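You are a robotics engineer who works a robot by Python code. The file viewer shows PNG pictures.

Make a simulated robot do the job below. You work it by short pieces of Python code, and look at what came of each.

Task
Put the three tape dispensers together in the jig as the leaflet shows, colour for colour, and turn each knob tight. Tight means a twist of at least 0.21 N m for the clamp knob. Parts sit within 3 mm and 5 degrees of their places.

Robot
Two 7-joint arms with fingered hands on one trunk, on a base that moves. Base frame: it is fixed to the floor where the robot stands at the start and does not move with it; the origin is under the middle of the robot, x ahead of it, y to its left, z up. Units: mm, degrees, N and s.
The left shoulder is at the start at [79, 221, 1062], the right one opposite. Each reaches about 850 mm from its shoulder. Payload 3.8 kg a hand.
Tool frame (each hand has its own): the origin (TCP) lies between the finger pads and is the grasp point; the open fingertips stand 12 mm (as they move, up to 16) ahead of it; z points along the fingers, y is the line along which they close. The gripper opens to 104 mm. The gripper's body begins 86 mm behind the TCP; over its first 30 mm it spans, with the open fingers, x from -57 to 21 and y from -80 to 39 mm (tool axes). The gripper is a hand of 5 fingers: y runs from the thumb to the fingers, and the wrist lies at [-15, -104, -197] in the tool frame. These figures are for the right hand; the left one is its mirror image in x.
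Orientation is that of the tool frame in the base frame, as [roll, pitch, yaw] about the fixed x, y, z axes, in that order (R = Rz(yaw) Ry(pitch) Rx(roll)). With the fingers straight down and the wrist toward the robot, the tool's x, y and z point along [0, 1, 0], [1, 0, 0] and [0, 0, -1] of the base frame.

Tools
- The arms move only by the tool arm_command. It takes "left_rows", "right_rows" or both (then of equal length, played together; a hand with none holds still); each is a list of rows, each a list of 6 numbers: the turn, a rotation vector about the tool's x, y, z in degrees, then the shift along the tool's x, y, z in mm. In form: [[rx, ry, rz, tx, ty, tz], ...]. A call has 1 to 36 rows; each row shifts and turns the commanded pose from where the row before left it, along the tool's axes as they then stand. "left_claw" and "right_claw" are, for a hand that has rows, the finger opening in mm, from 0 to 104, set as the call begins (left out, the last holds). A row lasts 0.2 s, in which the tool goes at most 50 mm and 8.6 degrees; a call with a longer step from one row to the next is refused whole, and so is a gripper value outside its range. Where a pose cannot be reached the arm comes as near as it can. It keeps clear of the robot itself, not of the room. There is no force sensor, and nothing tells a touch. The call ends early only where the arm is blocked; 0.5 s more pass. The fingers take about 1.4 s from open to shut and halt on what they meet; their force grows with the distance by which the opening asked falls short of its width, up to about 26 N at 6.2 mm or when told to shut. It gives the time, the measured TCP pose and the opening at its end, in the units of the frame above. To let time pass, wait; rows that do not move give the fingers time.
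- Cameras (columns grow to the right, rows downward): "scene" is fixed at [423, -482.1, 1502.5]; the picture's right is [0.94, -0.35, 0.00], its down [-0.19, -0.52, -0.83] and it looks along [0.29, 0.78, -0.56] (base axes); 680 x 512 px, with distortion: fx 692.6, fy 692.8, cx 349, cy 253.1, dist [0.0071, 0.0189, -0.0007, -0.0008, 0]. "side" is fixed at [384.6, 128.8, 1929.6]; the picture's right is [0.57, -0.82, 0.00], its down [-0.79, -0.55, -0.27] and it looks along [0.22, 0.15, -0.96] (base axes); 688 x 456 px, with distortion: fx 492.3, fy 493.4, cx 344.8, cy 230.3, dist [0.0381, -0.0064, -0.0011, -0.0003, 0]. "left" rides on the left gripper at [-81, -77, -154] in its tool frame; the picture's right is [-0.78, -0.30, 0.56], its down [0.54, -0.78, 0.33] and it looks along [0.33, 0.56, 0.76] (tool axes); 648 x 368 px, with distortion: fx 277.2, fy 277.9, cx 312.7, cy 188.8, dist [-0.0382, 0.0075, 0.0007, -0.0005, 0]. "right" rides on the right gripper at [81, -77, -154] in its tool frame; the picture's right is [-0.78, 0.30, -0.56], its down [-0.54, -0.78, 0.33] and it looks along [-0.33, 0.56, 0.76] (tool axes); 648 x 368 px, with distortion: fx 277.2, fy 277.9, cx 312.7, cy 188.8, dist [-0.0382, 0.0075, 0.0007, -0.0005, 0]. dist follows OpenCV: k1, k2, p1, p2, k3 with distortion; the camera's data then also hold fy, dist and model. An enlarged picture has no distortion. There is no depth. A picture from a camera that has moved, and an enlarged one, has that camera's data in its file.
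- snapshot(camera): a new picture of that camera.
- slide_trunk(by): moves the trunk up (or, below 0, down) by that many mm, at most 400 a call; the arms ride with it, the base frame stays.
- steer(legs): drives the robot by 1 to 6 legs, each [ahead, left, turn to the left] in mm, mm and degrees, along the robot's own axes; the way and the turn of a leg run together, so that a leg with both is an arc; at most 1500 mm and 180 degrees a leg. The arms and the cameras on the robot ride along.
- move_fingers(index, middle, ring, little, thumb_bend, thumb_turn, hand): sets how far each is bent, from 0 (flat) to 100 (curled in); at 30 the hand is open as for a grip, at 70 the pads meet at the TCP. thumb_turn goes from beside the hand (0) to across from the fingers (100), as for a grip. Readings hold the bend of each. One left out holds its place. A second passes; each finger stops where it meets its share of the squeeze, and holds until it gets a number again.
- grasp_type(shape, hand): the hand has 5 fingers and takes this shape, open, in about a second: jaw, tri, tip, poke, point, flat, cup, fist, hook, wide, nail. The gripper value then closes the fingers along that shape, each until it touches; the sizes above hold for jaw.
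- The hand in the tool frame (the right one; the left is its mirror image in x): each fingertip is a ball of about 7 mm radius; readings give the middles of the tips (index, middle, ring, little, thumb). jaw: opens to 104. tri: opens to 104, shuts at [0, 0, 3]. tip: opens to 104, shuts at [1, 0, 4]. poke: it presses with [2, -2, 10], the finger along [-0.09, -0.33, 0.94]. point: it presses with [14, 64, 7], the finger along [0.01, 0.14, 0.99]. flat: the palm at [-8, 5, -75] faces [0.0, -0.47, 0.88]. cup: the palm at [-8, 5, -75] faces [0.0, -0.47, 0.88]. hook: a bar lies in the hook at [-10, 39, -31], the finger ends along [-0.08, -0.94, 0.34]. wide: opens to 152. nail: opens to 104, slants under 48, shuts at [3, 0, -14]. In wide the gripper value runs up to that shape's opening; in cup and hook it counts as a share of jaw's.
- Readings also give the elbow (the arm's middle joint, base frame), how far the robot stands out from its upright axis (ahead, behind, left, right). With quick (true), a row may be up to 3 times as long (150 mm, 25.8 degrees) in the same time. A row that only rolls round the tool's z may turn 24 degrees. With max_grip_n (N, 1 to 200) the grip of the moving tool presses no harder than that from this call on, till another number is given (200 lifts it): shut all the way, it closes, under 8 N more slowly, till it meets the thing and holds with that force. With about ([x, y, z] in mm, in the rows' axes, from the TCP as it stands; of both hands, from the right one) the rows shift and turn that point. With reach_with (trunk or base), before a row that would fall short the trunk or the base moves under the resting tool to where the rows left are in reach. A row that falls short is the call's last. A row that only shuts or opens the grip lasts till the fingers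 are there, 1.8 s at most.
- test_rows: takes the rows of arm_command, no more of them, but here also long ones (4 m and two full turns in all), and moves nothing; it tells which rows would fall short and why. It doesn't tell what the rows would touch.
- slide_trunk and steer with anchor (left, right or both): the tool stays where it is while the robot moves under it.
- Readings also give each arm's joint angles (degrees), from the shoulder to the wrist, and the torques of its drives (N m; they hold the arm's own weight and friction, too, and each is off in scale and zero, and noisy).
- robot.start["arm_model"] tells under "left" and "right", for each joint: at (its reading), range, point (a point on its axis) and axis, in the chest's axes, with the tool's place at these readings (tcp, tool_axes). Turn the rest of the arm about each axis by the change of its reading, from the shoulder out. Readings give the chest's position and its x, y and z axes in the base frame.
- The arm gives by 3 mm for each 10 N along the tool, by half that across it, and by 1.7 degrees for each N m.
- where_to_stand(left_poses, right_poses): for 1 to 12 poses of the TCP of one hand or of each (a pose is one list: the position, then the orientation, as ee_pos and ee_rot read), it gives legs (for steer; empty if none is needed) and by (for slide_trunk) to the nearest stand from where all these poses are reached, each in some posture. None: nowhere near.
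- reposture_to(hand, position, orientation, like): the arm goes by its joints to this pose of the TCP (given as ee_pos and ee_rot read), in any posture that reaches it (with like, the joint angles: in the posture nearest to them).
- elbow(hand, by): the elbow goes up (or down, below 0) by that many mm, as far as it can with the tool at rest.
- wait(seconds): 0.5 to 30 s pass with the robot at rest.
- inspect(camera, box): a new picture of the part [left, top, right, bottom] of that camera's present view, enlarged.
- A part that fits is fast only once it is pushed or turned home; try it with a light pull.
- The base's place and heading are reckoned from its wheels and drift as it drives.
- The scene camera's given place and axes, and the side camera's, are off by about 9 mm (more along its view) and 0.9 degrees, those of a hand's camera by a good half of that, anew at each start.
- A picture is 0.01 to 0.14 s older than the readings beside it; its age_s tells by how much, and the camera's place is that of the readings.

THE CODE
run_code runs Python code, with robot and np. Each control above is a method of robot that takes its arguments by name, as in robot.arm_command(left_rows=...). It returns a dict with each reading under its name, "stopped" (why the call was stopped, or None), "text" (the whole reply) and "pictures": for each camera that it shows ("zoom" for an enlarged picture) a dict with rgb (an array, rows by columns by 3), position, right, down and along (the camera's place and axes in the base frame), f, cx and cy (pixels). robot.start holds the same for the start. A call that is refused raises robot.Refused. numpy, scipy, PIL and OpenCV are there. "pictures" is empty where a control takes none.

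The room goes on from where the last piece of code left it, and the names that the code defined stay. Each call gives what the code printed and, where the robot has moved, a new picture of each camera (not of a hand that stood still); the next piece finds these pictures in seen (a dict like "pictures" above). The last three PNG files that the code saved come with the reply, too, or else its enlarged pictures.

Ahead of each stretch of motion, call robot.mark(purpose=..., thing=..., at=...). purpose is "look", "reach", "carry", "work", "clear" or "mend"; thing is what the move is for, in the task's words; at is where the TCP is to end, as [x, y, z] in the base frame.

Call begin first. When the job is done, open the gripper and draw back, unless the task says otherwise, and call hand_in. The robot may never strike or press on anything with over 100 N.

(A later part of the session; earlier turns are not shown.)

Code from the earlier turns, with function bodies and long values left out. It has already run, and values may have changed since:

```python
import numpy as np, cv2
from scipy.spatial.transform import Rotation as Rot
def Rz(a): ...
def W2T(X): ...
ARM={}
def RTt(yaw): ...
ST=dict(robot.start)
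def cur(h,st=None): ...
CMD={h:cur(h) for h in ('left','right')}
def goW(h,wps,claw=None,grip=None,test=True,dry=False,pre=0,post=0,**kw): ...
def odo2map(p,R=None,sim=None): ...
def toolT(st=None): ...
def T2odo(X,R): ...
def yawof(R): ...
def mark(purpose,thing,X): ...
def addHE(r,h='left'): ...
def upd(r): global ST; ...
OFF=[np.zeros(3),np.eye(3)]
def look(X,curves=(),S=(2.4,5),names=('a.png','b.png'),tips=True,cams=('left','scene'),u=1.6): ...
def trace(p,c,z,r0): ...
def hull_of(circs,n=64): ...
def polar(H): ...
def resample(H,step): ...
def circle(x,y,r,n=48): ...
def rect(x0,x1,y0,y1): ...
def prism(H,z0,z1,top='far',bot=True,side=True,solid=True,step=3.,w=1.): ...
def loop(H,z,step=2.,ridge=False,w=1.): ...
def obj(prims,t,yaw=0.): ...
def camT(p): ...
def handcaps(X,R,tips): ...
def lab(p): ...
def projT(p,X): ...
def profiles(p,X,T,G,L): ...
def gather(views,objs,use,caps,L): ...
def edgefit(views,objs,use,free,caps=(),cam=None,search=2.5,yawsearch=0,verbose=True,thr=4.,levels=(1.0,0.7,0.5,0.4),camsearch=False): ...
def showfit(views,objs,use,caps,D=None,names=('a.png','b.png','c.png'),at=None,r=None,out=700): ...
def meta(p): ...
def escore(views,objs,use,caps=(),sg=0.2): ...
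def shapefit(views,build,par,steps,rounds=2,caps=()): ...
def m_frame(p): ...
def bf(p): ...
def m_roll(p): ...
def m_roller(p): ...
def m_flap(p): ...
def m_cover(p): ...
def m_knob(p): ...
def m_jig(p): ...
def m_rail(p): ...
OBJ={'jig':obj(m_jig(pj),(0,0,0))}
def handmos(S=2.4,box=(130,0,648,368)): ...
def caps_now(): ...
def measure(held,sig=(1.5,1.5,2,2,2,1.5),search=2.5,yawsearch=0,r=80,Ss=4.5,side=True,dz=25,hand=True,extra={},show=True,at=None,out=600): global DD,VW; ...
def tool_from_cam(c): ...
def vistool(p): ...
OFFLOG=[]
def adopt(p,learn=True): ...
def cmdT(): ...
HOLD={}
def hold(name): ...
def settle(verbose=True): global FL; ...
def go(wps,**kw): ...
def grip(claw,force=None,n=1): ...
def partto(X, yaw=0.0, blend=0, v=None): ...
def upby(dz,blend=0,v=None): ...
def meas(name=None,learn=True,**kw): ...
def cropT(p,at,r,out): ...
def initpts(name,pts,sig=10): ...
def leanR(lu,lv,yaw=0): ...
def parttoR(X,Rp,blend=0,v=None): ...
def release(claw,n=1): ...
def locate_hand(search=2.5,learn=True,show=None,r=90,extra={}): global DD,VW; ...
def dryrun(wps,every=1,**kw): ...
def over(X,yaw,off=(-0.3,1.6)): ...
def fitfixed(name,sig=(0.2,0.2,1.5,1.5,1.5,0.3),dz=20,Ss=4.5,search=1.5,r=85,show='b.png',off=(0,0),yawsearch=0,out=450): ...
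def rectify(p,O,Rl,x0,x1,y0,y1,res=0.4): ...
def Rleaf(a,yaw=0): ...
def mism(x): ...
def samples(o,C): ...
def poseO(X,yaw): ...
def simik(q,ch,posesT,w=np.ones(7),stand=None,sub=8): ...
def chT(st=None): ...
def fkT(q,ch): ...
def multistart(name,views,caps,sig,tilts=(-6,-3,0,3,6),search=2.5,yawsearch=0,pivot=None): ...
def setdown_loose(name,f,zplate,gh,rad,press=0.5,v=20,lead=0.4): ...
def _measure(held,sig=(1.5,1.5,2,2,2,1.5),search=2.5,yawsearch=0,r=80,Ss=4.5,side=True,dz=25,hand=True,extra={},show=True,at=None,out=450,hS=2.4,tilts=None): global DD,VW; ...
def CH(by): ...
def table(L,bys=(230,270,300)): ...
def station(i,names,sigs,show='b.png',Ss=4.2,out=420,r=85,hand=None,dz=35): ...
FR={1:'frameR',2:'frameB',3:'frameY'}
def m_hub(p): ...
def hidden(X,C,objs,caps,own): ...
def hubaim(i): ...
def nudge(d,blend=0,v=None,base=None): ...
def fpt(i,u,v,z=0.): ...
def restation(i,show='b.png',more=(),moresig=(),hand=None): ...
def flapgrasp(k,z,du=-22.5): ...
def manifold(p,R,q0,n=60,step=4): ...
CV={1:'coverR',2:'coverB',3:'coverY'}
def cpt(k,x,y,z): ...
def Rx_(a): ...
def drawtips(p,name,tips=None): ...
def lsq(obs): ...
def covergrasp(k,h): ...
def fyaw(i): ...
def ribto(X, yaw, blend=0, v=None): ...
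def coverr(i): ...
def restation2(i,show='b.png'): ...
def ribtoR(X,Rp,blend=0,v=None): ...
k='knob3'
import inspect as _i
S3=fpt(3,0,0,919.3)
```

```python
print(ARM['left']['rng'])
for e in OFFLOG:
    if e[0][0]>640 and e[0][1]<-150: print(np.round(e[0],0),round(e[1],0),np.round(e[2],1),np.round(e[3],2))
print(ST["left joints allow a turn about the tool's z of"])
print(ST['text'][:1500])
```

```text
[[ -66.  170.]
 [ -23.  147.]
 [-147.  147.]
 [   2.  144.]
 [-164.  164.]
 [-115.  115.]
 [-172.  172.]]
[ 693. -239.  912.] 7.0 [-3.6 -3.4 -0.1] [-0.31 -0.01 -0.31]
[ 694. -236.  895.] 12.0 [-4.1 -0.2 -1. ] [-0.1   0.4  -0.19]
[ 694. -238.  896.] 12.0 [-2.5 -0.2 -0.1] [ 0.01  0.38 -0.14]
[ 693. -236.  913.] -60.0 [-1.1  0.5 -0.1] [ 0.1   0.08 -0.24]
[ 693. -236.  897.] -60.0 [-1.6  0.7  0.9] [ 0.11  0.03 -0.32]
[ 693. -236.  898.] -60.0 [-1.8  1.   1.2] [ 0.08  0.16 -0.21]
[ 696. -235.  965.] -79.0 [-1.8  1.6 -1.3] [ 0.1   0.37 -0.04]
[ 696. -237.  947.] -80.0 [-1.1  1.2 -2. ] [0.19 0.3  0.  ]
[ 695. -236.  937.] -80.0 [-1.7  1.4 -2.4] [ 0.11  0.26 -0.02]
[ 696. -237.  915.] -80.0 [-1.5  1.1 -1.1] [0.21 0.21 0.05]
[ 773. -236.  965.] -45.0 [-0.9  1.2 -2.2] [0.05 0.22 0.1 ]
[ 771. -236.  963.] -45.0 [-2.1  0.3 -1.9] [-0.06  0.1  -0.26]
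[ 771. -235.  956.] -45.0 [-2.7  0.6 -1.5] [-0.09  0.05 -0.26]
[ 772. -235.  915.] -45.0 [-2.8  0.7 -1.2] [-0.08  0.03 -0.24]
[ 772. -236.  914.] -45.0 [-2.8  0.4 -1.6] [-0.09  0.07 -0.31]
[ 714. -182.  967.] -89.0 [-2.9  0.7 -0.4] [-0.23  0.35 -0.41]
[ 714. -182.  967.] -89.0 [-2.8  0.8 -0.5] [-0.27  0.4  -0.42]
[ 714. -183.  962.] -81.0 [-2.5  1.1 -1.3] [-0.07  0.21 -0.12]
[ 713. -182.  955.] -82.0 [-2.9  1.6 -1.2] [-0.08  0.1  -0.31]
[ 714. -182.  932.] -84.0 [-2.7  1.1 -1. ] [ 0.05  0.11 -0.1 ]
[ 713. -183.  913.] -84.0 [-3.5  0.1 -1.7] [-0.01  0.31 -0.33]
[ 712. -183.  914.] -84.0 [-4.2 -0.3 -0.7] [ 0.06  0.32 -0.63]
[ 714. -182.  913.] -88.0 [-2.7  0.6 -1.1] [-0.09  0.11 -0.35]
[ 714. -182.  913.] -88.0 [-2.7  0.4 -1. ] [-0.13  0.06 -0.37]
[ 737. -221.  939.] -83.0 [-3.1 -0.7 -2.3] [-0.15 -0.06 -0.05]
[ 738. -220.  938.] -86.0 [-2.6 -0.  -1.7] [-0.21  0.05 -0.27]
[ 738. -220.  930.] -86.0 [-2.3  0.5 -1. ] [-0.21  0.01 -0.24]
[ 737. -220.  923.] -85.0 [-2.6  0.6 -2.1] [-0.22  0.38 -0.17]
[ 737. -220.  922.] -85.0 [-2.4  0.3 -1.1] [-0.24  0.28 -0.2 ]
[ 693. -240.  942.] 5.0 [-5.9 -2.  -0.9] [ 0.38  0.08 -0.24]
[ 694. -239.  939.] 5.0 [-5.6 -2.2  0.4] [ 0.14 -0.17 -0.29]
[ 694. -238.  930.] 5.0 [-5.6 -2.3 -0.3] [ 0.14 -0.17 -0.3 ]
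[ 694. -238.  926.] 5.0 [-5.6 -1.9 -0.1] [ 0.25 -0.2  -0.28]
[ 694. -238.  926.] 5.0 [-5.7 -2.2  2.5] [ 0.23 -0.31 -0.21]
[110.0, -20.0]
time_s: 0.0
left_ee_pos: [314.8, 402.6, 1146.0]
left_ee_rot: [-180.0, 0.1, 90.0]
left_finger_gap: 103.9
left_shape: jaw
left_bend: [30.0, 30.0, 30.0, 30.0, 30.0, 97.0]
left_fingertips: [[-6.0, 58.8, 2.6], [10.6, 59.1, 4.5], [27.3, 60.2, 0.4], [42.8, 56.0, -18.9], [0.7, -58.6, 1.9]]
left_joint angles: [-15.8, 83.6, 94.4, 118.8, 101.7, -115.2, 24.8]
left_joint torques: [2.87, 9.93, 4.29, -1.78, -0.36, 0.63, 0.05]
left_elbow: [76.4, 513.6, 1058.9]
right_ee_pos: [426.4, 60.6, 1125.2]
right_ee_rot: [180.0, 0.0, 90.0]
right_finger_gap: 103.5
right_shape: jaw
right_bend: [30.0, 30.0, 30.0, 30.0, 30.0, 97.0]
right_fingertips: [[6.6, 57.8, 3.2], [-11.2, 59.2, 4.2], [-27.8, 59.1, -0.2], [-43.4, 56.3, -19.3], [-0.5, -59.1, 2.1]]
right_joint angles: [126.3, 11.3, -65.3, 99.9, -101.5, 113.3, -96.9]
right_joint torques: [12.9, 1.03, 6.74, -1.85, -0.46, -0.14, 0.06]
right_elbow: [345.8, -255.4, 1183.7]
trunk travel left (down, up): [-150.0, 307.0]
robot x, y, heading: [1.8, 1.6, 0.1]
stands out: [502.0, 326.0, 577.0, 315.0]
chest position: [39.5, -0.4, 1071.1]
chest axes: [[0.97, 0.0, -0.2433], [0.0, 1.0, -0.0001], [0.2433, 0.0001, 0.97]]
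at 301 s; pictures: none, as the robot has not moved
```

```python
def arc(C,X0,R0,dyaw,dz,off0,off1,step=8.,v=None):
    """waypoints (odo, corrected) for a turn of dyaw about the vertical through C"""
    n=max(1,int(np.ceil(abs(dyaw)/20))); W=[]
    for s in np.linspace(0,1,n+1)[1:]:
        Q=Rz(dyaw*s); X=np.r_[C[:2],0]+Q@(X0-np.r_[C[:2],0])+[0,0,dz*min(1,s*n)]
        p,R=T2odo(X,Q@R0); o=np.array(off0)+(np.array(off1)-np.array(off0))*s
        W.append((p-o,OFF[1].T@R,50,v))
    return W
def goarc(W,off1,**kw):
    r=goW('left',W,**kw); OFF[0]=np.array(off1,float); settle(); print('   torques',r['left_joint torques'],'elbowT',np.round(W2T(odo2map(r['left_elbow'])))); return r
X,R=toolT(); C=OBJ[k]['t'].copy()
off0=np.array([-5.7,-2.2,-0.1]); off1=np.array([-4.3,-0.4,-0.3])
mark('work','clamp knob',X+[0,0,-3])
W=arc(C,X,R,-55,-1.6,off0,off1)
goarc(W,off1)
meas(k,r=50,dz=12,Ss=6)
print(OBJ[k]['t']-S3)
```

```text
rows 10 t 302.9 meas-cmd [-4.03 -0.67  0.72] [ 0.17 -0.36 -0.32] gap 26.0 q [54.3, 15.7, -77.8, 70.0, 35.6, -46.3, 35.7] elbow [464.3, 309.3, 1195.8]
   expected tool [ 694.95 -236.07  924.17] yaw -50.20 | camera data - exp [-1.23  1.37  0.9 ] reading - exp [ 0.18 -0.34  1.02]
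   torques [12.61, -0.95, 4.71, 3.61, 0.07, 0.29, 0.0] elbowT [ 536.  163. 1195.]
fit: inliers 596 of 938 rms 0.21; left/knob3 24 of 67; scene/knob3 67 of 77
   knob3 t [ 696.43 -236.75  911.3 ] yaw -19.46 lean [ 1.18 -1.52] moved [-0.06  0.22  0.42  0.07  0.68  0.67] sd [0.99 0.76 1.44 0.4  0.35 0.51]
   cam [-0.01 -0.01  0.02 -0.04  0.01  0.02] sd [0.07 0.07 0.08 0.25 0.26 0.24]
vision tool [ 694.44 -236.03  926.49] yaw -50.29 tilt [ 0.77 -1.26] off [-4.79 -0.51  2.02] [-0.1  -0.38 -0.3 ]
in hand [ 1.13  1.44 15.22]
[-0.13  0.98 -8.  ]
at 303 s; pictures: scene, left, side, a.png
```

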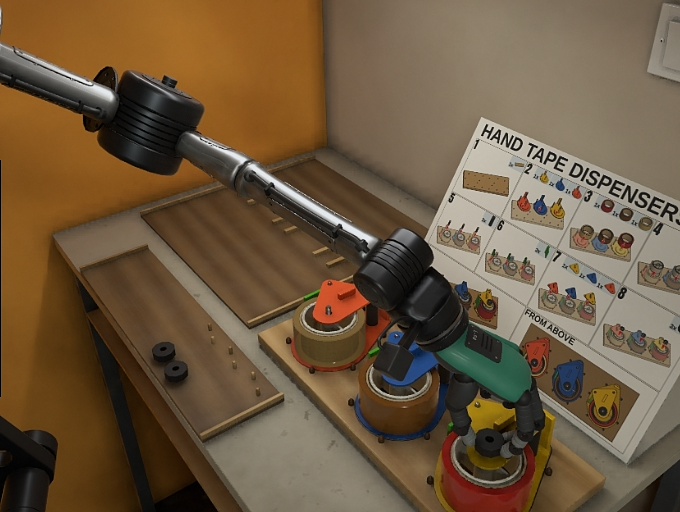

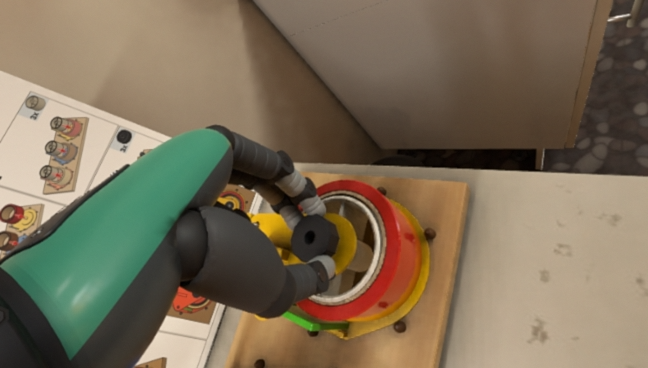

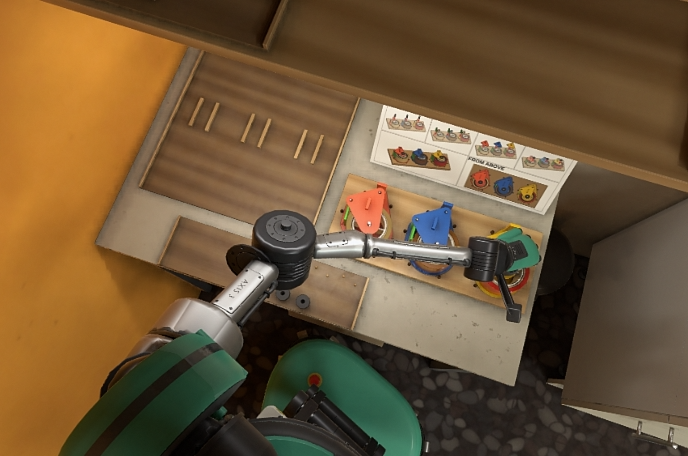

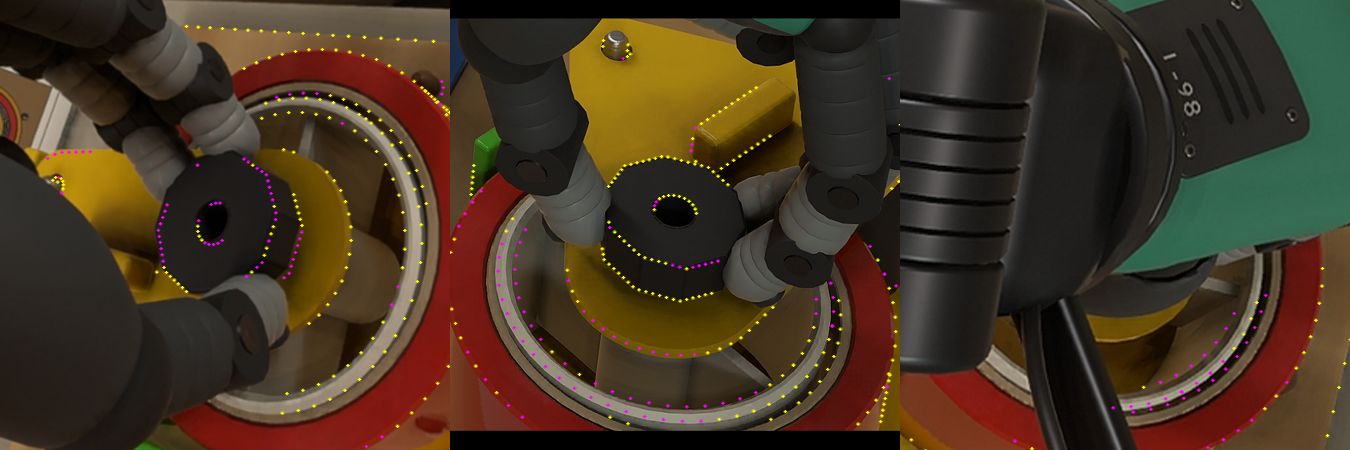

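```python
restation2(3)
```

```text
fit: inliers 615 of 760 rms 0.18; scene/frameY 56 of 61; scene/rollRed 108 of 126; scene/hub3 60 of 64; scene/rol3 20 of 21; scene/flap3 7 of 7; scene/coverY 46 of 65; side/frameY 20 of 23; side/rollRed 41 of 70; side/hub3 19 of 22
   frameY t [ 695.46 -237.84  850.76] yaw 0.71 lean [0.02 0.01] moved [ 0.    0.   -0.59 -1.11 -0.11 -0.02] sd [0.1  0.1  0.18 0.16 0.26 0.19]
   rollRed t [ 695.66 -239.27  853.77] yaw -0.00 lean [-0.32 -0.05] moved [-0.   -0.04  0.   -0.79 -0.04  0.  ] sd [0.16 0.15 0.01 0.13 0.14 0.2 ]
   hub3 t [ 695.32 -237.69  856.56] yaw -89.53 lean [-0.14  0.13] moved [ 0.01 -0.03 -0.   -0.83 -0.01 -0.03] sd [0.19 0.19 0.49 0.21 0.19 0.19]
   rol3 t [ 772.69 -236.53  853.58] yaw -25.01 lean [0.21 0.05] moved [ 0.01  0.01 -0.    0.06 -0.15 -0.  ] sd [0.28 0.29 0.01 0.83 0.54 0.3 ]
   flap3 t [ 735.65 -182.66  853.25] yaw 0.79 lean [0.26 0.07] moved [-0.01 -0.01 -0.2  -0.06  0.07  0.  ] sd [0.3  0.3  1.37 0.89 0.88 0.5 ]
   coverY t [ 695.4  -237.51  905.41] yaw 0.30 lean [0.56 0.4 ] moved [ 0.07 -0.13 -0.33 -0.7   0.11 -0.45] sd [0.61 0.54 0.29 0.53 0.43 0.75]
at 303 s; pictures: b.png
```

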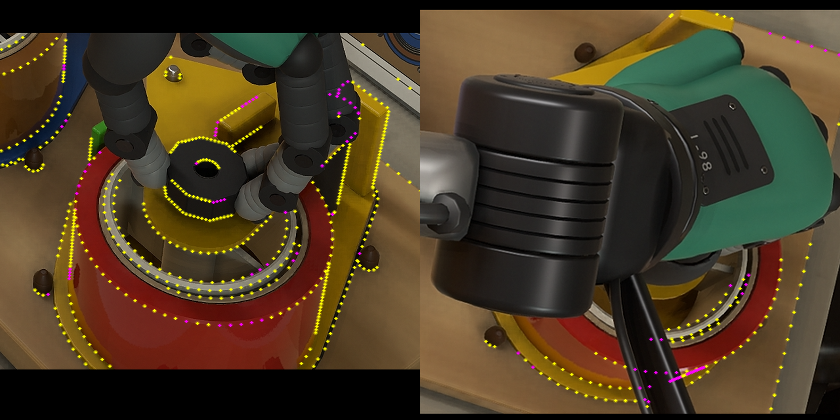

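```python
def kmeas(i,kk,learn=True,yawsearch=0,**kw):
    o=OBJ[kk]; S=fpt(i,0,0,919.3); o['t'][:2]=S[:2]
    y=np.degrees(np.arctan2(o['R'][1,0],o['R'][0,0])); o['R']=Rz(y)
    meas(kk,learn=learn,r=50,dz=12,Ss=6,sig=(1,1,3,0.5,0.5,1.5),yawsearch=yawsearch,**kw)
    X,R=toolT(); print('knob-stud',OBJ[kk]['t']-S,'z %.2f'%OBJ[kk]['t'][2],'in tool',R.T@(OBJ[kk]['t']-X))
kmeas(3,k)
```

```text
fit: inliers 766 of 936 rms 0.17; left/knob3 56 of 68; scene/knob3 66 of 75
   knob3 t [ 695.7  -237.65  912.57] yaw -18.53 lean [-0.21 -0.05] moved [ 0.05 -0.21  0.93  0.24  0.19  1.27] sd [0.74 0.58 1.39 0.25 0.2  0.29]
   cam [-0.01 -0.    0.01 -0.02 -0.02 -0.03] sd [0.07 0.07 0.08 0.24 0.26 0.22]
vision tool [ 693.63 -236.03  926.3 ] yaw -50.29 tilt [ 0.74 -1.27] off [-5.57 -0.74  1.83] [-0.11 -0.35 -0.31]
in hand [ 0.61  2.22 13.79]
knob-stud [ 0.24  0.19 -6.73] z 912.57 in tool [ 0.61  2.22 13.79]
at 303 s; pictures: a.png
```

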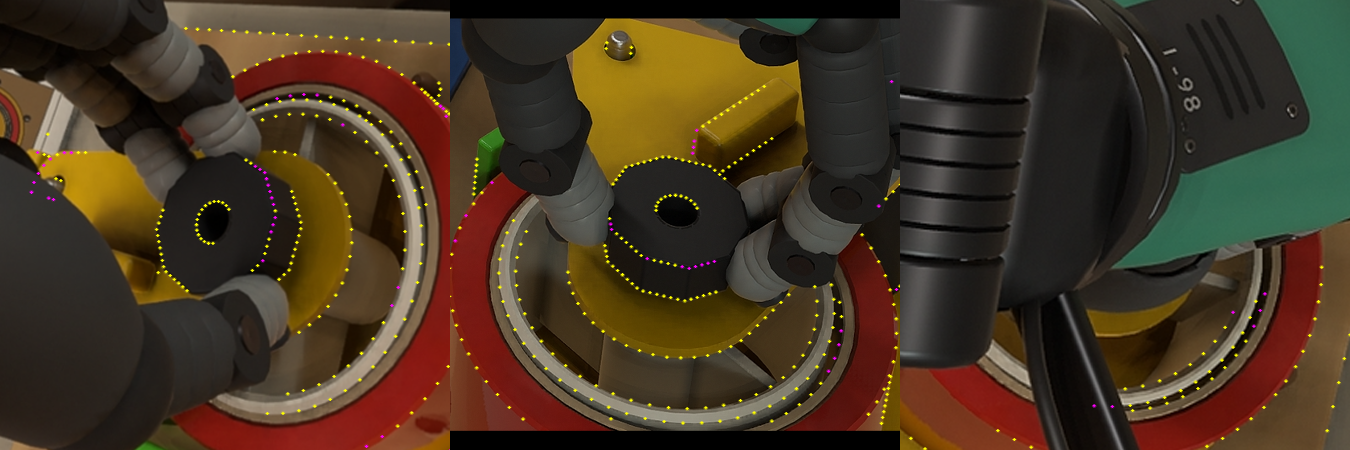

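```python
X,R=toolT(); C=OBJ[k]['t'].copy()
off0=np.array([-5.57,-0.74,-0.3]); off1=np.array([-5.7,-0.2,-0.8])
W=arc(C,X,R,-53,-1.7,off0,off1)
goarc(W,off1)
restation2(3,show=None); kmeas(3,k)
print(ST["left joints allow a turn about the tool's z of"])
```

```text
rows 10 t 305.1 meas-cmd [-4.   -1.49 -0.02] [-0.17 -0.19 -0.32] gap 25.7 q [59.0, 5.1, -69.2, 38.3, 93.0, -54.7, -64.9] elbow [475.6, 253.3, 1215.6]
   expected tool [ 695.75 -235.03  924.6 ] yaw -103.29 | camera data - exp [ 1.11 -0.19  0.07] reading - exp [ 1.26 -1.72  0.78]
   torques [15.75, -1.71, 4.5, 3.3, 0.55, 0.12, 0.04] elbowT [ 531.  106. 1215.]
fit: inliers 752 of 977 rms 0.17; scene/frameY 48 of 48; scene/rollRed 103 of 133; scene/hub3 63 of 70; scene/rol3 19 of 21; scene/flap3 20 of 21; scene/coverY 30 of 41; side/frameY 27 of 44; side/rollRed 80 of 96; side/hub3 51 of 51; side/flap3 49 of 71; side/coverY 27 of 37
   frameY t [ 695.47 -238.12  850.78] yaw 0.60 lean [0.02 0.01] moved [ 0.    0.   -0.11  0.01 -0.28  0.02] sd [0.1  0.1  0.17 0.13 0.21 0.19]
   rollRed t [ 695.67 -239.14  853.8 ] yaw -0.00 lean [-0.32 -0.03] moved [-0.02  0.    0.    0.    0.13  0.03] sd [0.15 0.13 0.01 0.12 0.12 0.18]
   hub3 t [ 695.5  -237.73  856.52] yaw -89.51 lean [-0.13  0.09] moved [ 0.04  0.01  0.02  0.18 -0.05 -0.04] sd [0.18 0.19 0.49 0.2  0.19 0.18]
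   rol3 t [ 772.84 -236.82  853.58] yaw -25.01 lean [0.22 0.05] moved [ 0.01  0.   -0.    0.15 -0.28 -0.  ] sd [0.28 0.29 0.01 0.84 0.55 0.3 ]
   flap3 t [ 735.5  -183.36  853.24] yaw 0.42 lean [0.27 0.08] moved [-0.01  0.01 -0.37 -0.14 -0.69 -0.01] sd [0.22 0.26 0.32 0.23 0.19 0.26]
   coverY t [ 695.53 -237.8   905.76] yaw -0.01 lean [0.05 0.17] moved [ 0.23 -0.52 -0.31  0.13 -0.29  0.34] sd [0.83 0.54 0.26 0.22 0.24 0.33]
fit: inliers 1000 of 1162 rms 0.16; left/knob3 59 of 63; scene/knob3 44 of 44; side/knob3 42 of 47
   knob3 t [ 695.65 -238.01  912.63] yaw -71.38 lean [0.04 0.45] moved [-0.45  0.04  0.15  0.18  0.11  1.76] sd [0.67 0.61 1.17 0.19 0.17 0.21]
   cam [-0.02  0.02  0.01  0.03  0.07  0.06] sd [0.07 0.05 0.06 0.21 0.25 0.2 ]
vision tool [ 695.61 -235.8   925.77] yaw -103.24 tilt [-0.86 -1.44] off [-5.62 -0.97  0.37] [-0.28 -0.09 -0.26]
in hand [ 0.66  1.77 13.19]
knob-stud [ 0.18  0.11 -6.67] z 912.63 in tool [ 0.66  1.77 13.19]
[10.0, -130.0]
at 305 s; pictures: scene, left, side, a.png
```

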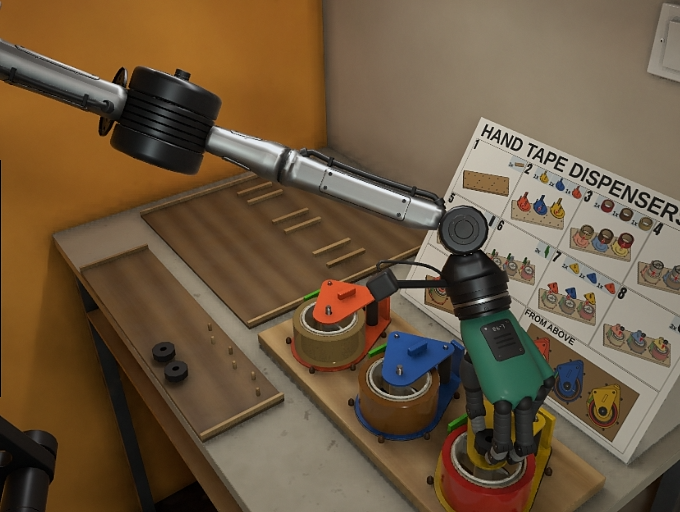

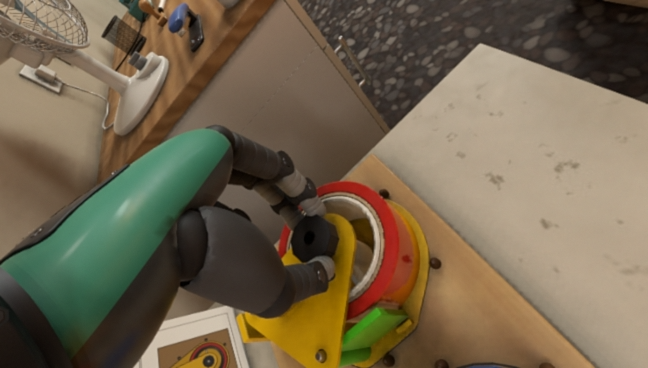

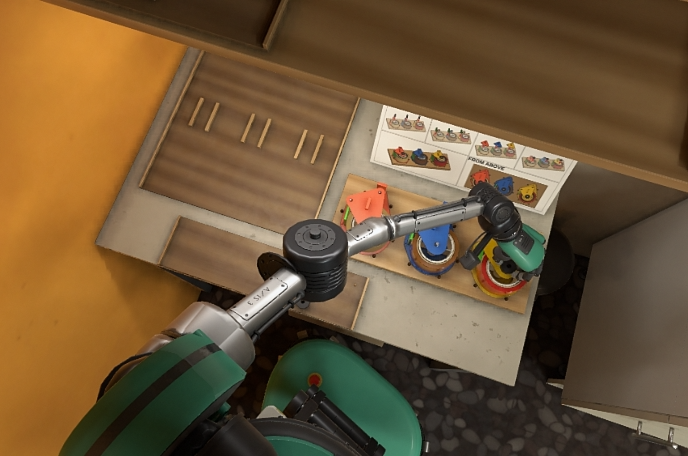

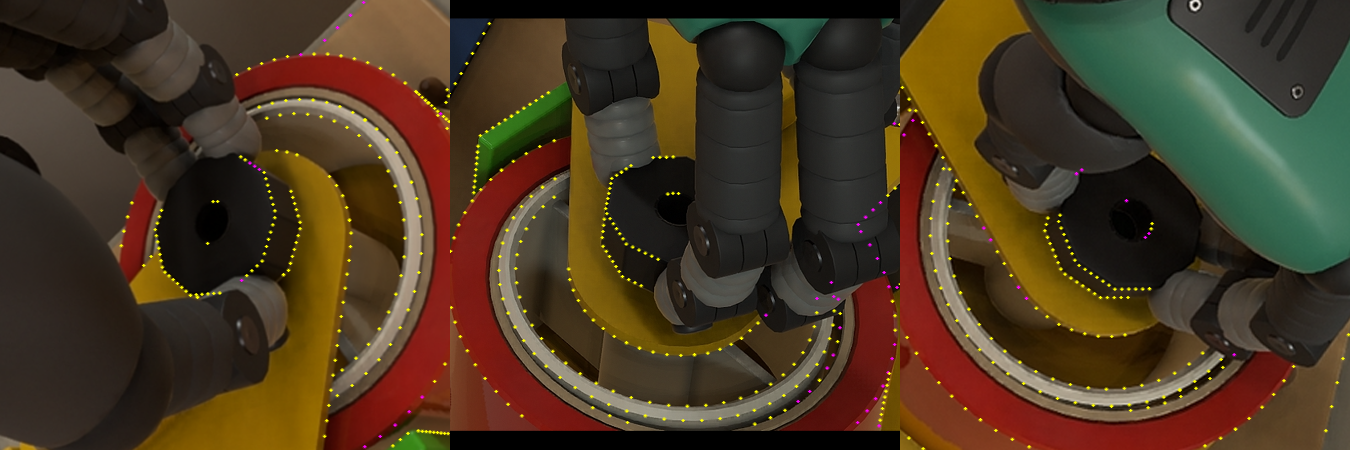

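```python
KO=np.array([0.2,1.7])
def ring(S,ya,yb,za,zb,offa,offb,zfrac=0.25,ko=None):
    """upright hand turning about the vertical through S from yaw ya to yb"""
    ko=KO if ko is None else ko
    n=max(1,int(np.ceil(abs(yb-ya)/18))); W=[]
    for s in np.linspace(0,1,n+1)[1:]:
        y=ya+(yb-ya)*s; X=over([S[0],S[1],za+(zb-za)*min(1,s/zfrac)],y,ko)
        p,R=T2odo(X,RTt(y)); o=np.array(offa)+(np.array(offb)-np.array(offa))*s
        W.append((p-o,OFF[1].T@R,50,None))
    return W
S=fpt(3,0,0,919.3)
HOLD.clear()
offa=np.array([-5.6,-0.9,-0.8]); offb=np.array([-5.6,-1.8,-0.3])
mark('work','clamp knob',over([S[0],S[1],926.6],-6,KO))
W=ring(S,-103,-6,924.6,926.8,offa,offb)
goarc(W,offb,claw=36,pre=1,wmax=8.4,acc=20)
restation2(3,show=None); kmeas(3,k)
print(ST['left_fingertips'])
```

```text
rows 15 t 309.3 meas-cmd [-3.87 -1.84 -1.31] [0.2  0.1  0.03] gap 37.0 q [53.5, 2.6, -76.5, 61.7, 15.7, -74.2, 81.6] elbow [460.3, 239.9, 1186.3]
   expected tool [ 693.76 -238.14  926.8 ] yaw -6.00 | camera data - exp [-1.39 -0.32  0.09] reading - exp [ 1.65 -0.53 -1.01]
   torques [15.32, -3.09, 5.45, 3.4, -0.76, -0.07, 0.0] elbowT [ 513.   97. 1185.]
fit: inliers 727 of 862 rms 0.16; scene/frameY 45 of 56; scene/rollRed 93 of 124; scene/hub3 55 of 57; scene/rol3 21 of 22; scene/coverY 49 of 57; side/frameY 53 of 67; side/rollRed 19 of 35; side/flap3 71 of 71; side/coverY 42 of 43
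   frameY t [ 695.85 -238.08  850.8 ] yaw 0.72 lean [0.03 0.01] moved [-0.    0.    0.12  0.38  0.04  0.02] sd [0.1  0.1  0.14 0.13 0.19 0.19]
   rollRed t [ 695.67 -239.01  853.8 ] yaw -0.00 lean [-0.33 -0.03] moved [-0.   -0.01  0.   -0.    0.13 -0.01] sd [0.16 0.16 0.01 0.22 0.18 0.24]
   hub3 t [ 695.44 -237.77  856.52] yaw -89.50 lean [-0.12  0.09] moved [-0.    0.01  0.01 -0.06 -0.04 -0.  ] sd [0.19 0.19 0.49 0.29 0.27 0.29]
   rol3 t [ 772.83 -236.87  853.57] yaw -25.01 lean [0.23 0.03] moved [ 0.01  0.01 -0.   -0.01 -0.05 -0.  ] sd [0.27 0.29 0.01 0.83 0.54 0.3 ]
   flap3 t [ 735.58 -183.36  853.24] yaw 0.34 lean [0.35 0.06] moved [ 0.02  0.08 -0.08  0.08 -0.    0.  ] sd [0.18 0.26 0.26 0.22 0.14 0.49]
   coverY t [ 695.29 -237.75  905.94] yaw -0.04 lean [ 0.24 -0.2 ] moved [ 0.36  0.2  -0.03 -0.24  0.06  0.18] sd [0.55 0.28 0.18 0.14 0.17 0.26]
fit: inliers 1142 of 1324 rms 0.17; left/knob3 112 of 120; scene/knob3 89 of 90
   knob3 t [ 695.69 -237.86  912.44] yaw -71.36 lean [ 0.45 -0.14] moved [ 0.14  0.46  0.01 -0.16  0.22 -0.19] sd [0.55 0.57 0.97 0.27 0.24 0.37]
   cam [ 0.02  0.01  0.02  0.06 -0.1   0.01] sd [0.04 0.04 0.03 0.12 0.18 0.21]
vision tool [ 692.76 -238.14  926.8 ] yaw -5.72 tilt [-0.08  0.46] off [-6.55 -2.08 -0.3 ] [0.14 0.12 0.02]
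knob-stud [-0.16  0.22 -6.86] z 912.44 in tool [ 0.46  2.91 14.36]
[[-8.4, 24.0, 3.2], [8.9, 25.3, 2.5], [24.7, -6.7, -56.3], [36.6, -7.8, -61.9], [0.5, -25.8, 3.3]]
at 309 s; pictures: scene, left, side, a.png
```

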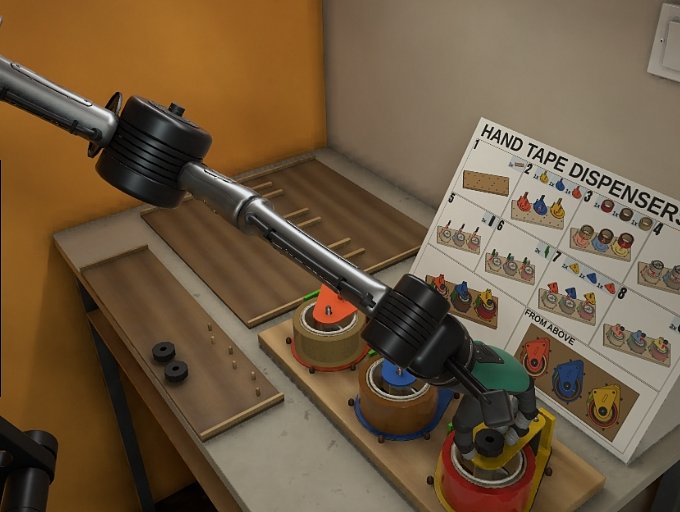

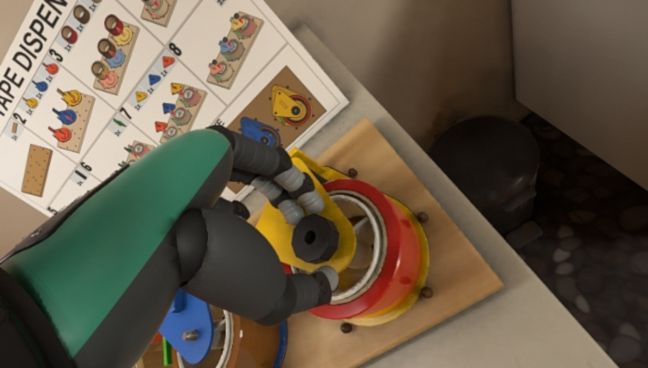

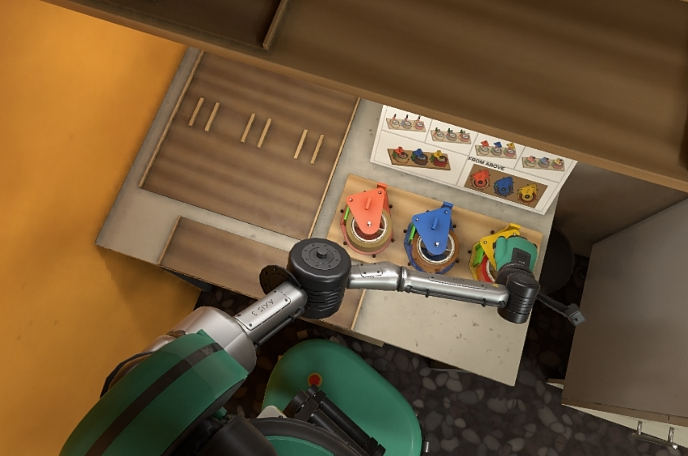

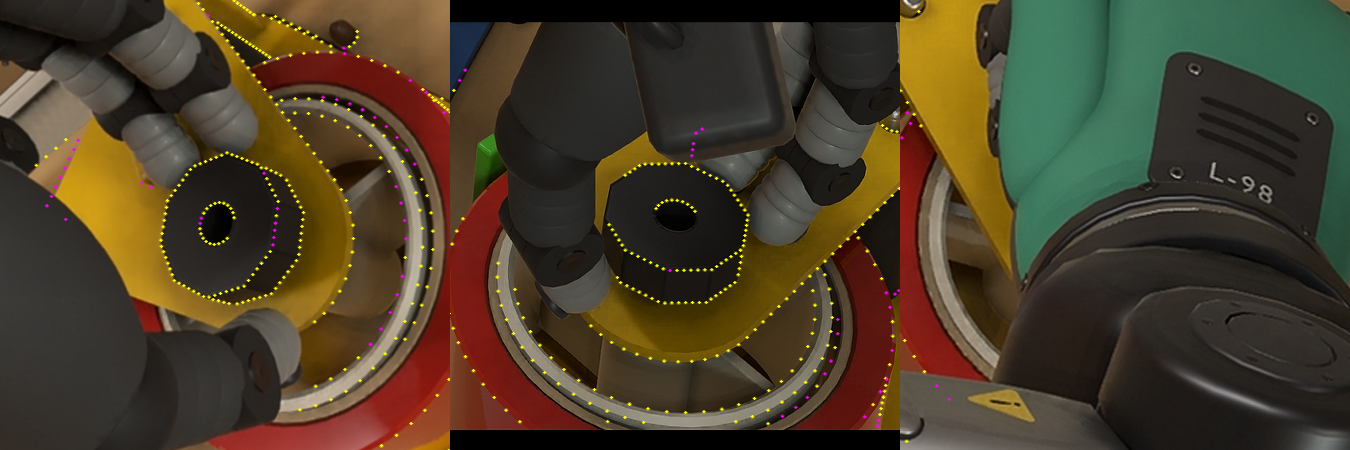

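```python
KO=np.array([0.3,1.9])
LOG={1:[],2:[],3:[]}
def kyaw(kk): R=OBJ[kk]['R']; return np.degrees(np.arctan2(R[1,0],R[0,0]))
def turn(i,kk,yb,offb,force=12,dz=-1.2,claw=21,ko=None,**kw):
    X,R=toolT(); ya=yawof(R); S=fpt(i,0,0,919.3); offa=OFF[0].copy(); k0=kyaw(kk)
    W=ring(S,ya,yb,X[2],X[2]+dz,offa,offb,ko=ko)
    a=dict(wmax=8.4,acc=20); a.update(kw)
    r=goarc(W,offb,claw=claw,grip=force,pre=1,**a)
    OBJ[kk]['R']=Rz(k0+yb-ya); restation2q(i); kmeas(i,kk,yawsearch=12)
    X,R=toolT(); print('turned: hand %.1f knob %.1f'%(yawof(R)-ya,kyaw(kk)-k0),'tips',r['left_fingertips'][:2],r['left_fingertips'][4])
    LOG[i].append(('turn',yawof(R),kyaw(kk),OBJ[kk]['t'][2],OFF[0].copy(),r['left_joint torques']))
def back(i,kk,yb,offb,offa=None,claw=38,zo=14.4,ko=(0.3,1.2),**kw):
    X,R=cmdT(); ya=yawof(R); S=fpt(i,0,0,919.3); k0=kyaw(kk)
    if offa is None: offa=np.r_[OFF[0][:2],-0.8]
    W=ring(S,ya,yb,X[2],OBJ[kk]['t'][2]+zo,offa,offb,ko=ko)
    a=dict(wmax=8.4,acc=20); a.update(kw)
    r=goarc(W,offb,claw=claw,pre=1,**a)
    restation2q(i); kmeas(i,kk,yawsearch=6); print('knob turned %.1f'%(kyaw(kk)-k0))
    LOG[i].append(('back',yawof(toolT()[1]),kyaw(kk),OBJ[kk]['t'][2],OFF[0].copy(),r['left_joint torques']))
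import io,contextlib
def restation2q(i):
    with contextlib.redirect_stdout(io.StringIO()): restation2(i,show=None)
    print('frame',np.round(OBJ[FR[i]]['t'],2),'yaw %.2f'%fyaw(i),'cover',np.round(OBJ[CV[i]]['t'],2))
turn(3,k,-107,np.array([-5.7,-0.8,-0.8]))
```

```text
Traceback (most recent call last):
  File "code217", line 8, in turn
    r=goarc(W,offb,claw=claw,grip=force,pre=1,**a)
  File "code212", line 10, in goarc
    r=goW('left',W,**kw); OFF[0]=np.array(off1,float); settle(); print('   torques',r['left_joint torques'],'elbowT',np.round(W2T(odo2map(r['left_elbow'])))); return r
  File "code28", line 46, in goW
    r=upd(robot.arm_command(**a))
  File "code39", line 14, in upd
    LOG.append({k:v for k,v in r.items() if k!='pictures'}); addHE(r)
    ^^^^^^^^^^
AttributeError: 'dict' object has no attribute 'append'
at 313 s; pictures: scene, left, side
```

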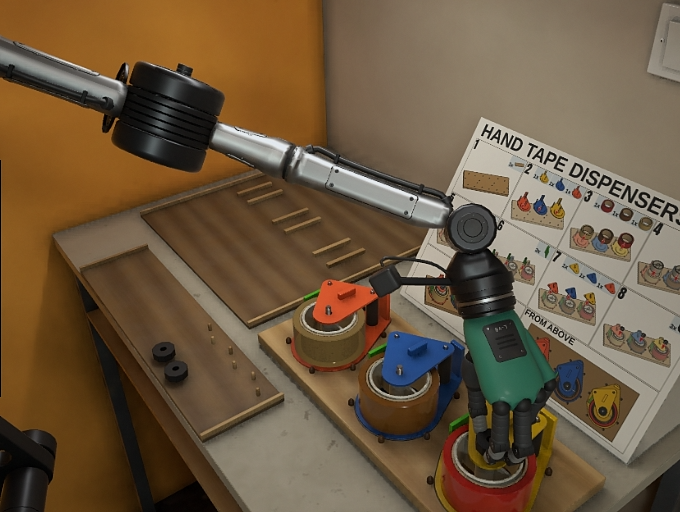

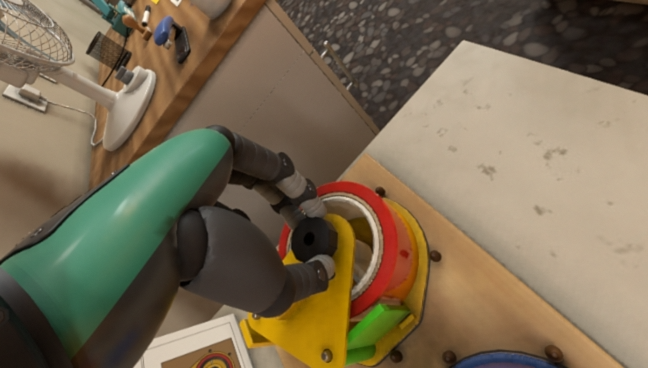

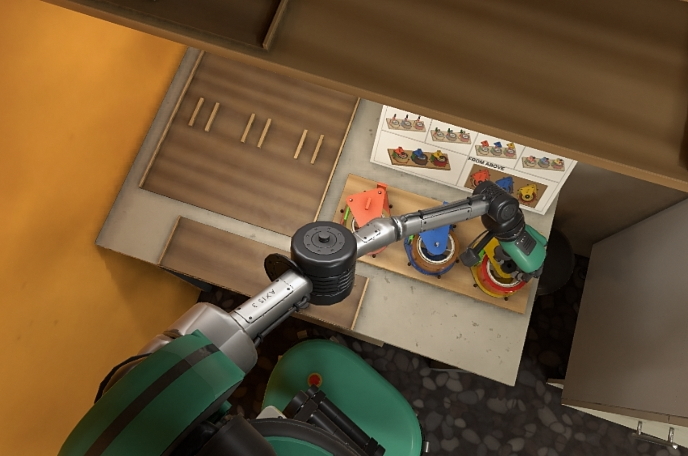

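```python
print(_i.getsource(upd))
KLOG={1:[],2:[],3:[]}; LOG=[]
import types
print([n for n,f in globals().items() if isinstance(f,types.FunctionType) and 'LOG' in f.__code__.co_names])
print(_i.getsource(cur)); print(CMD['left'][0], cur('left')[0], ST['time_s'])
```

```text
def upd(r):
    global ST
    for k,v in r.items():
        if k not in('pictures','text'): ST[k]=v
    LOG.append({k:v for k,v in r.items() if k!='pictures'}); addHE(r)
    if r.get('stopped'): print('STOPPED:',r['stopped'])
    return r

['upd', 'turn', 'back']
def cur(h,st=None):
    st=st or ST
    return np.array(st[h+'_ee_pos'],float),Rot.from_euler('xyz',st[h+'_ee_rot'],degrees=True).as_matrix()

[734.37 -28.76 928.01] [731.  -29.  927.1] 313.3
at 313 s; pictures: none, as the robot has not moved
```

```python
def turn(i,kk,yb,offb,force=12,dz=-1.2,claw=21,ko=None,**kw):
    X,R=toolT(); ya=yawof(R); S=fpt(i,0,0,919.3); offa=OFF[0].copy(); k0=kyaw(kk)
    W=ring(S,ya,yb,X[2],X[2]+dz,offa,offb,ko=ko)
    a=dict(wmax=8.4,acc=20,pre=1); a.update(kw)
    r=goarc(W,offb,claw=claw,grip=force,**a)
    after(i,kk,ya,yb,k0,r)
def after(i,kk,ya,yb,k0,r):
    OBJ[kk]['R']=Rz(k0+yb-ya); restation2q(i); kmeas(i,kk,yawsearch=12)
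    X,R=toolT(); print('turned: hand %.1f knob %.1f'%(yawof(R)-ya,(kyaw(kk)-k0-(yb-ya)+180)%360-180+yb-ya),'tips',r['left_fingertips'][:2],r['left_fingertips'][4])
    KLOG[i].append(('turn',yawof(R),kyaw(kk),OBJ[kk]['t'][2],OFF[0].copy(),r['left_joint torques']))
def back(i,kk,yb,offb,offa=None,claw=38,zo=14.4,ko=(0.3,1.2),**kw):
    X,R=cmdT(); ya=yawof(R); S=fpt(i,0,0,919.3); k0=kyaw(kk)
    if offa is None: offa=np.r_[OFF[0][:2],-0.8]
    W=ring(S,ya,yb,X[2]-(OFF[0][2]-offa[2]),OBJ[kk]['t'][2]+zo,offa,offb,ko=ko)
    a=dict(wmax=8.4,acc=20,pre=1); a.update(kw)
    r=goarc(W,offb,claw=claw,**a)
    restation2q(i); kmeas(i,kk,yawsearch=6); print('knob turned %.1f'%((kyaw(kk)-k0+180)%360-180))
    KLOG[i].append(('back',yawof(toolT()[1]),kyaw(kk),OBJ[kk]['t'][2],OFF[0].copy(),r['left_joint torques']))
offb=np.array([-5.7,-0.8,-0.8])
W=ring(fpt(3,0,0,919.3),-5.72,-107,926.8,925.6,OFF[0].copy(),offb)
CMD['left']=(W[-1][0],W[-1][1]); print(CMD['left'][0],cur('left')[0],np.degrees(Rot.from_matrix(cur('left')[1]@CMD['left'][1].T).as_rotvec()))
OFF[0]=offb.copy(); rr=dict(ST); settle(); print(ST['left_joint torques'],ST['left_joint angles'])
after(3,k,-5.72,-107,kyaw(k),rr)
```

```text
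[736.18 -27.2  927.31] [731.  -29.  927.1] [-0.26 -0.08  0.01]
   expected tool [ 696.11 -236.18  925.6 ] yaw -107.00 | camera data - exp [1.28 1.26 0.45] reading - exp [ 0.22 -1.1   0.59]
[15.68, -1.61, 3.85, 3.17, 0.46, 0.22, -0.03] [60.9, 2.7, -71.4, 33.6, 96.2, -56.6, -70.3]
frame [ 696.53 -238.49  850.81] yaw -0.17 cover [ 696.39 -238.27  905.84]
fit: inliers 1027 of 1200 rms 0.17; left/knob3 68 of 71; scene/knob3 31 of 31; side/knob3 46 of 50
   knob3 t [ 696.65 -238.62  912.46] yaw -169.06 lean [-0.14  0.31] moved [-0.31 -0.13  3.58  0.12 -0.13  0.03] sd [0.68 0.6  1.15 0.17 0.18 0.24]
   cam [-0.01 -0.    0.03 -0.06  0.04  0.03] sd [0.07 0.06 0.05 0.23 0.25 0.18]
vision tool [ 695.65 -235.64  927.34] yaw -106.89 tilt [-0.01 -0.44] off [-6.3  -0.42  0.94] [-0.29  0.01  0.13]
knob-stud [ 0.12 -0.13 -6.84] z 912.46 in tool [ 1.79  2.45 14.9 ]
turned: hand -101.2 knob -97.7 tips [[-8.6, 18.8, 4.2], [9.2, 19.8, 3.7]] [0.2, -19.1, 2.2]
at 313 s; pictures: a.png
```

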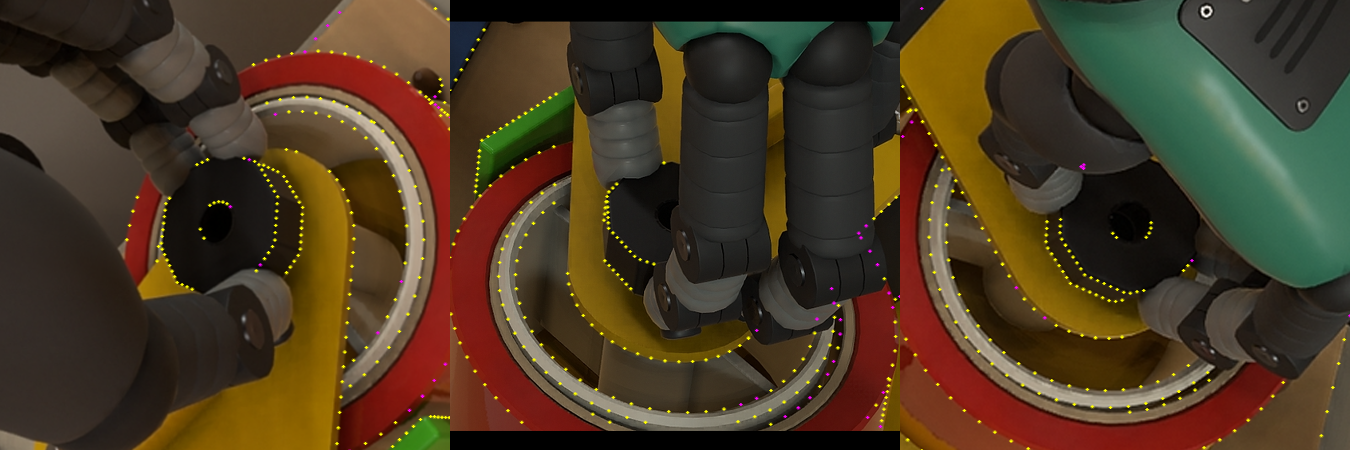

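```python
OA=np.array([-6.4,-1.9,-0.3]); OB=np.array([-6.0,-0.5,-0.3])
back(3,k,-7,OA,offa=np.array([-6.2,-0.5,-0.3]),zo=13.8)
X,R=toolT(); e=R.T@(OBJ[k]['t']-X)
if np.hypot(e[0]-0.3,e[1]-1.7)<2.2: turn(3,k,-108,OB,dz=-1.3)
```

```text
rows 15 t 317.6 meas-cmd [-4.3  -0.2  -0.28] [ 0.03 -0.04 -0.28] gap 39.0 q [56.2, 3.5, -81.0, 61.5, 19.5, -71.8, 82.7] elbow [464.4, 247.0, 1199.5]
   expected tool [ 695.31 -238.64  926.26] yaw -7.00 | camera data - exp [-0.36  1.47 -0.24] reading - exp [2.49 1.03 0.02]
   torques [14.95, -2.77, 5.81, 2.93, -0.84, 0.04, 0.08] elbowT [ 519.  103. 1199.]
frame [ 696.77 -238.44  850.8 ] yaw -0.07 cover [ 696.22 -238.31  905.97]
fit: inliers 1138 of 1317 rms 0.16; left/knob3 114 of 119; scene/knob3 99 of 101
   knob3 t [ 696.73 -238.39  912.03] yaw -167.81 lean [ 0.19 -0.16] moved [ 0.17  0.19  1.25 -0.04  0.05 -0.43] sd [0.53 0.59 0.99 0.28 0.23 0.37]
   cam [ 0.03  0.01  0.02  0.07 -0.16 -0.  ] sd [0.04 0.04 0.03 0.11 0.18 0.21]
vision tool [ 695.82 -238.45  925.44] yaw -7.36 tilt [0.12 0.35] off [-5.96 -1.57 -1.12] [ 0.08 -0.01 -0.23]
knob-stud [-0.04  0.05 -7.27] z 912.03 in tool [ 0.09  0.88 13.41]
knob turned 1.3
rows 15 t 322.0 meas-cmd [-6.2  -1.52 -0.15] [-0.01  0.19 -0.34] gap 24.3 q [62.2, -0.3, -72.1, 27.6, 98.7, -57.8, -74.1] elbow [478.4, 227.7, 1231.2]
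   expected tool [ 697.07 -236.54  924.14] yaw -108.00 | camera data - exp [-0.14  0.23 -0.47] reading - exp [-0.48 -0.92  0.15]
   torques [16.29, -0.78, 3.75, 2.38, 0.25, 0.58, -0.1] elbowT [ 527.   80. 1230.]
frame [ 696.3  -238.16  850.8 ] yaw -0.78 cover [ 696.12 -237.92  905.88]
fit: inliers 1060 of 1211 rms 0.16; left/knob3 68 of 70; scene/knob3 38 of 40; side/knob3 53 of 57
   knob3 t [ 696.3  -237.98  912.24] yaw 94.43 lean [-0.02  0.35] moved [-0.35 -0.01  2.88 -0.01  0.18  0.21] sd [0.66 0.58 1.25 0.16 0.17 0.22]
   cam [-0.03 -0.01  0.03 -0.08  0.1   0.09] sd [0.07 0.06 0.05 0.23 0.25 0.18]
vision tool [ 696.84 -237.11  925.44] yaw -108.03 tilt [-0.34 -0.13] off [-6.06 -1.11  1.  ] [-0.14  0.28 -0.27]
knob-stud [-0.01  0.18 -7.06] z 912.24 in tool [-0.18  0.94 13.21]
turned: hand -100.7 knob -97.8 tips [[-9.6, 19.2, 3.9], [9.9, 18.1, 4.3]] [-2.9, -20.0, 2.8]
at 322 s; pictures: scene, side, a.png
```

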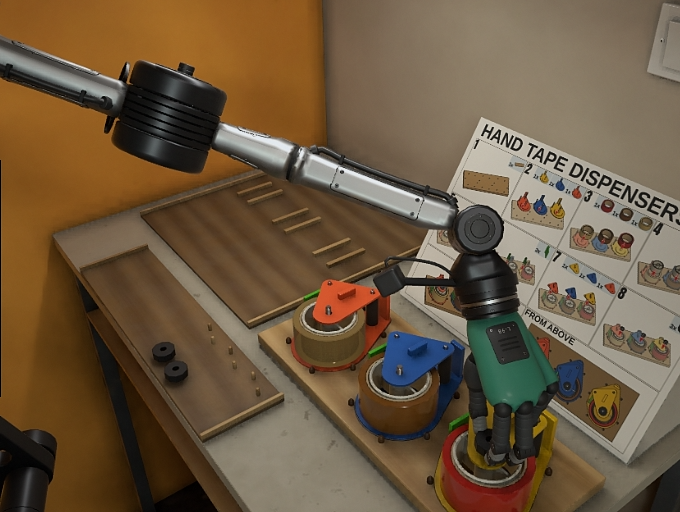

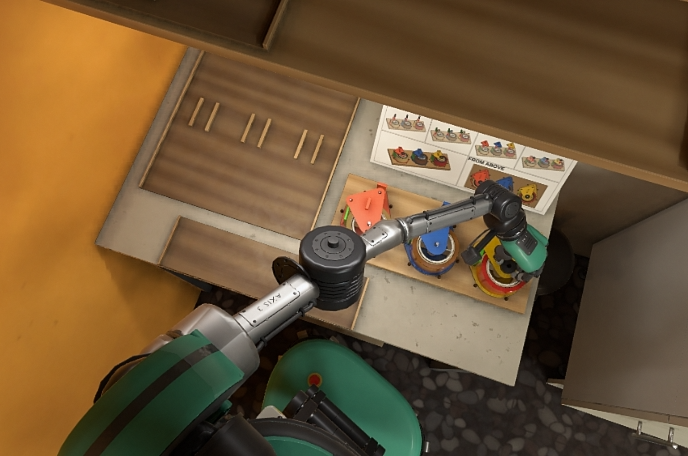

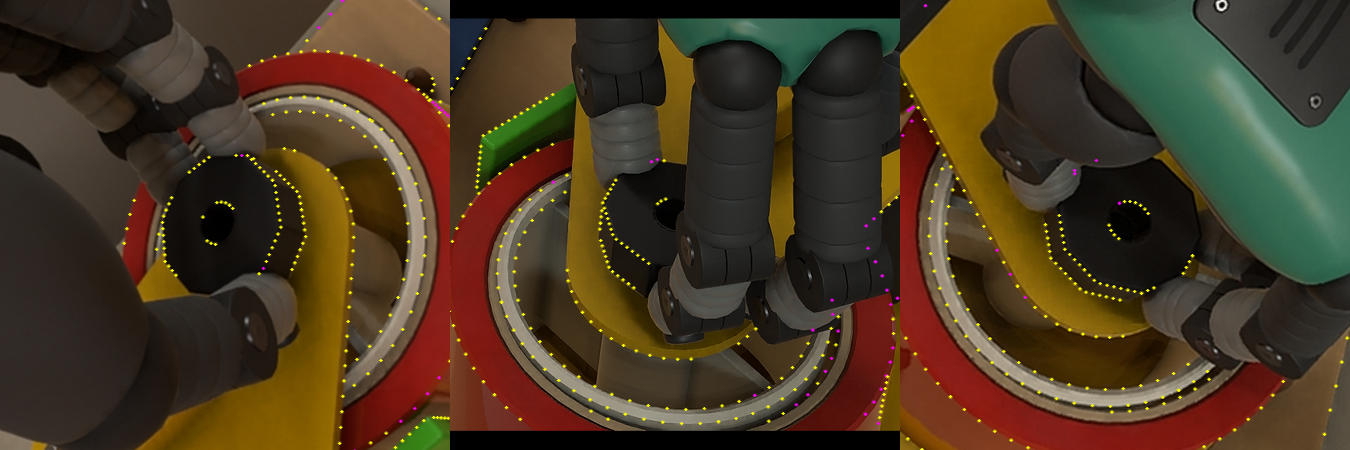

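```python
for l in LOG: print(l['time_s'],l['chest position'],l['chest axes'][0],l['trunk travel left (down, up)'],l['left_joint angles'],l["left joints allow a turn about the tool's z of"] if "left joints allow a turn about the tool's z of" in l else None)
print(W2T(odo2map(np.array(ST['chest position']))))
```

```text
317.6 [159.8, 65.2, 1359.4] [0.9948, -0.1019, -0.0029] [-429.0, 28.0] [56.2, 3.5, -81.0, 61.5, 19.5, -71.8, 82.7] [100.0, -30.0]
322.0 [158.6, 65.4, 1360.1] [0.9948, -0.1021, -0.002] [-429.0, 28.0] [62.2, -0.3, -72.1, 27.6, 98.7, -57.8, -74.1] [0.0, -30.0]
[ 173.92   14.98 1359.19]
at 322 s; pictures: none, as the robot has not moved
```

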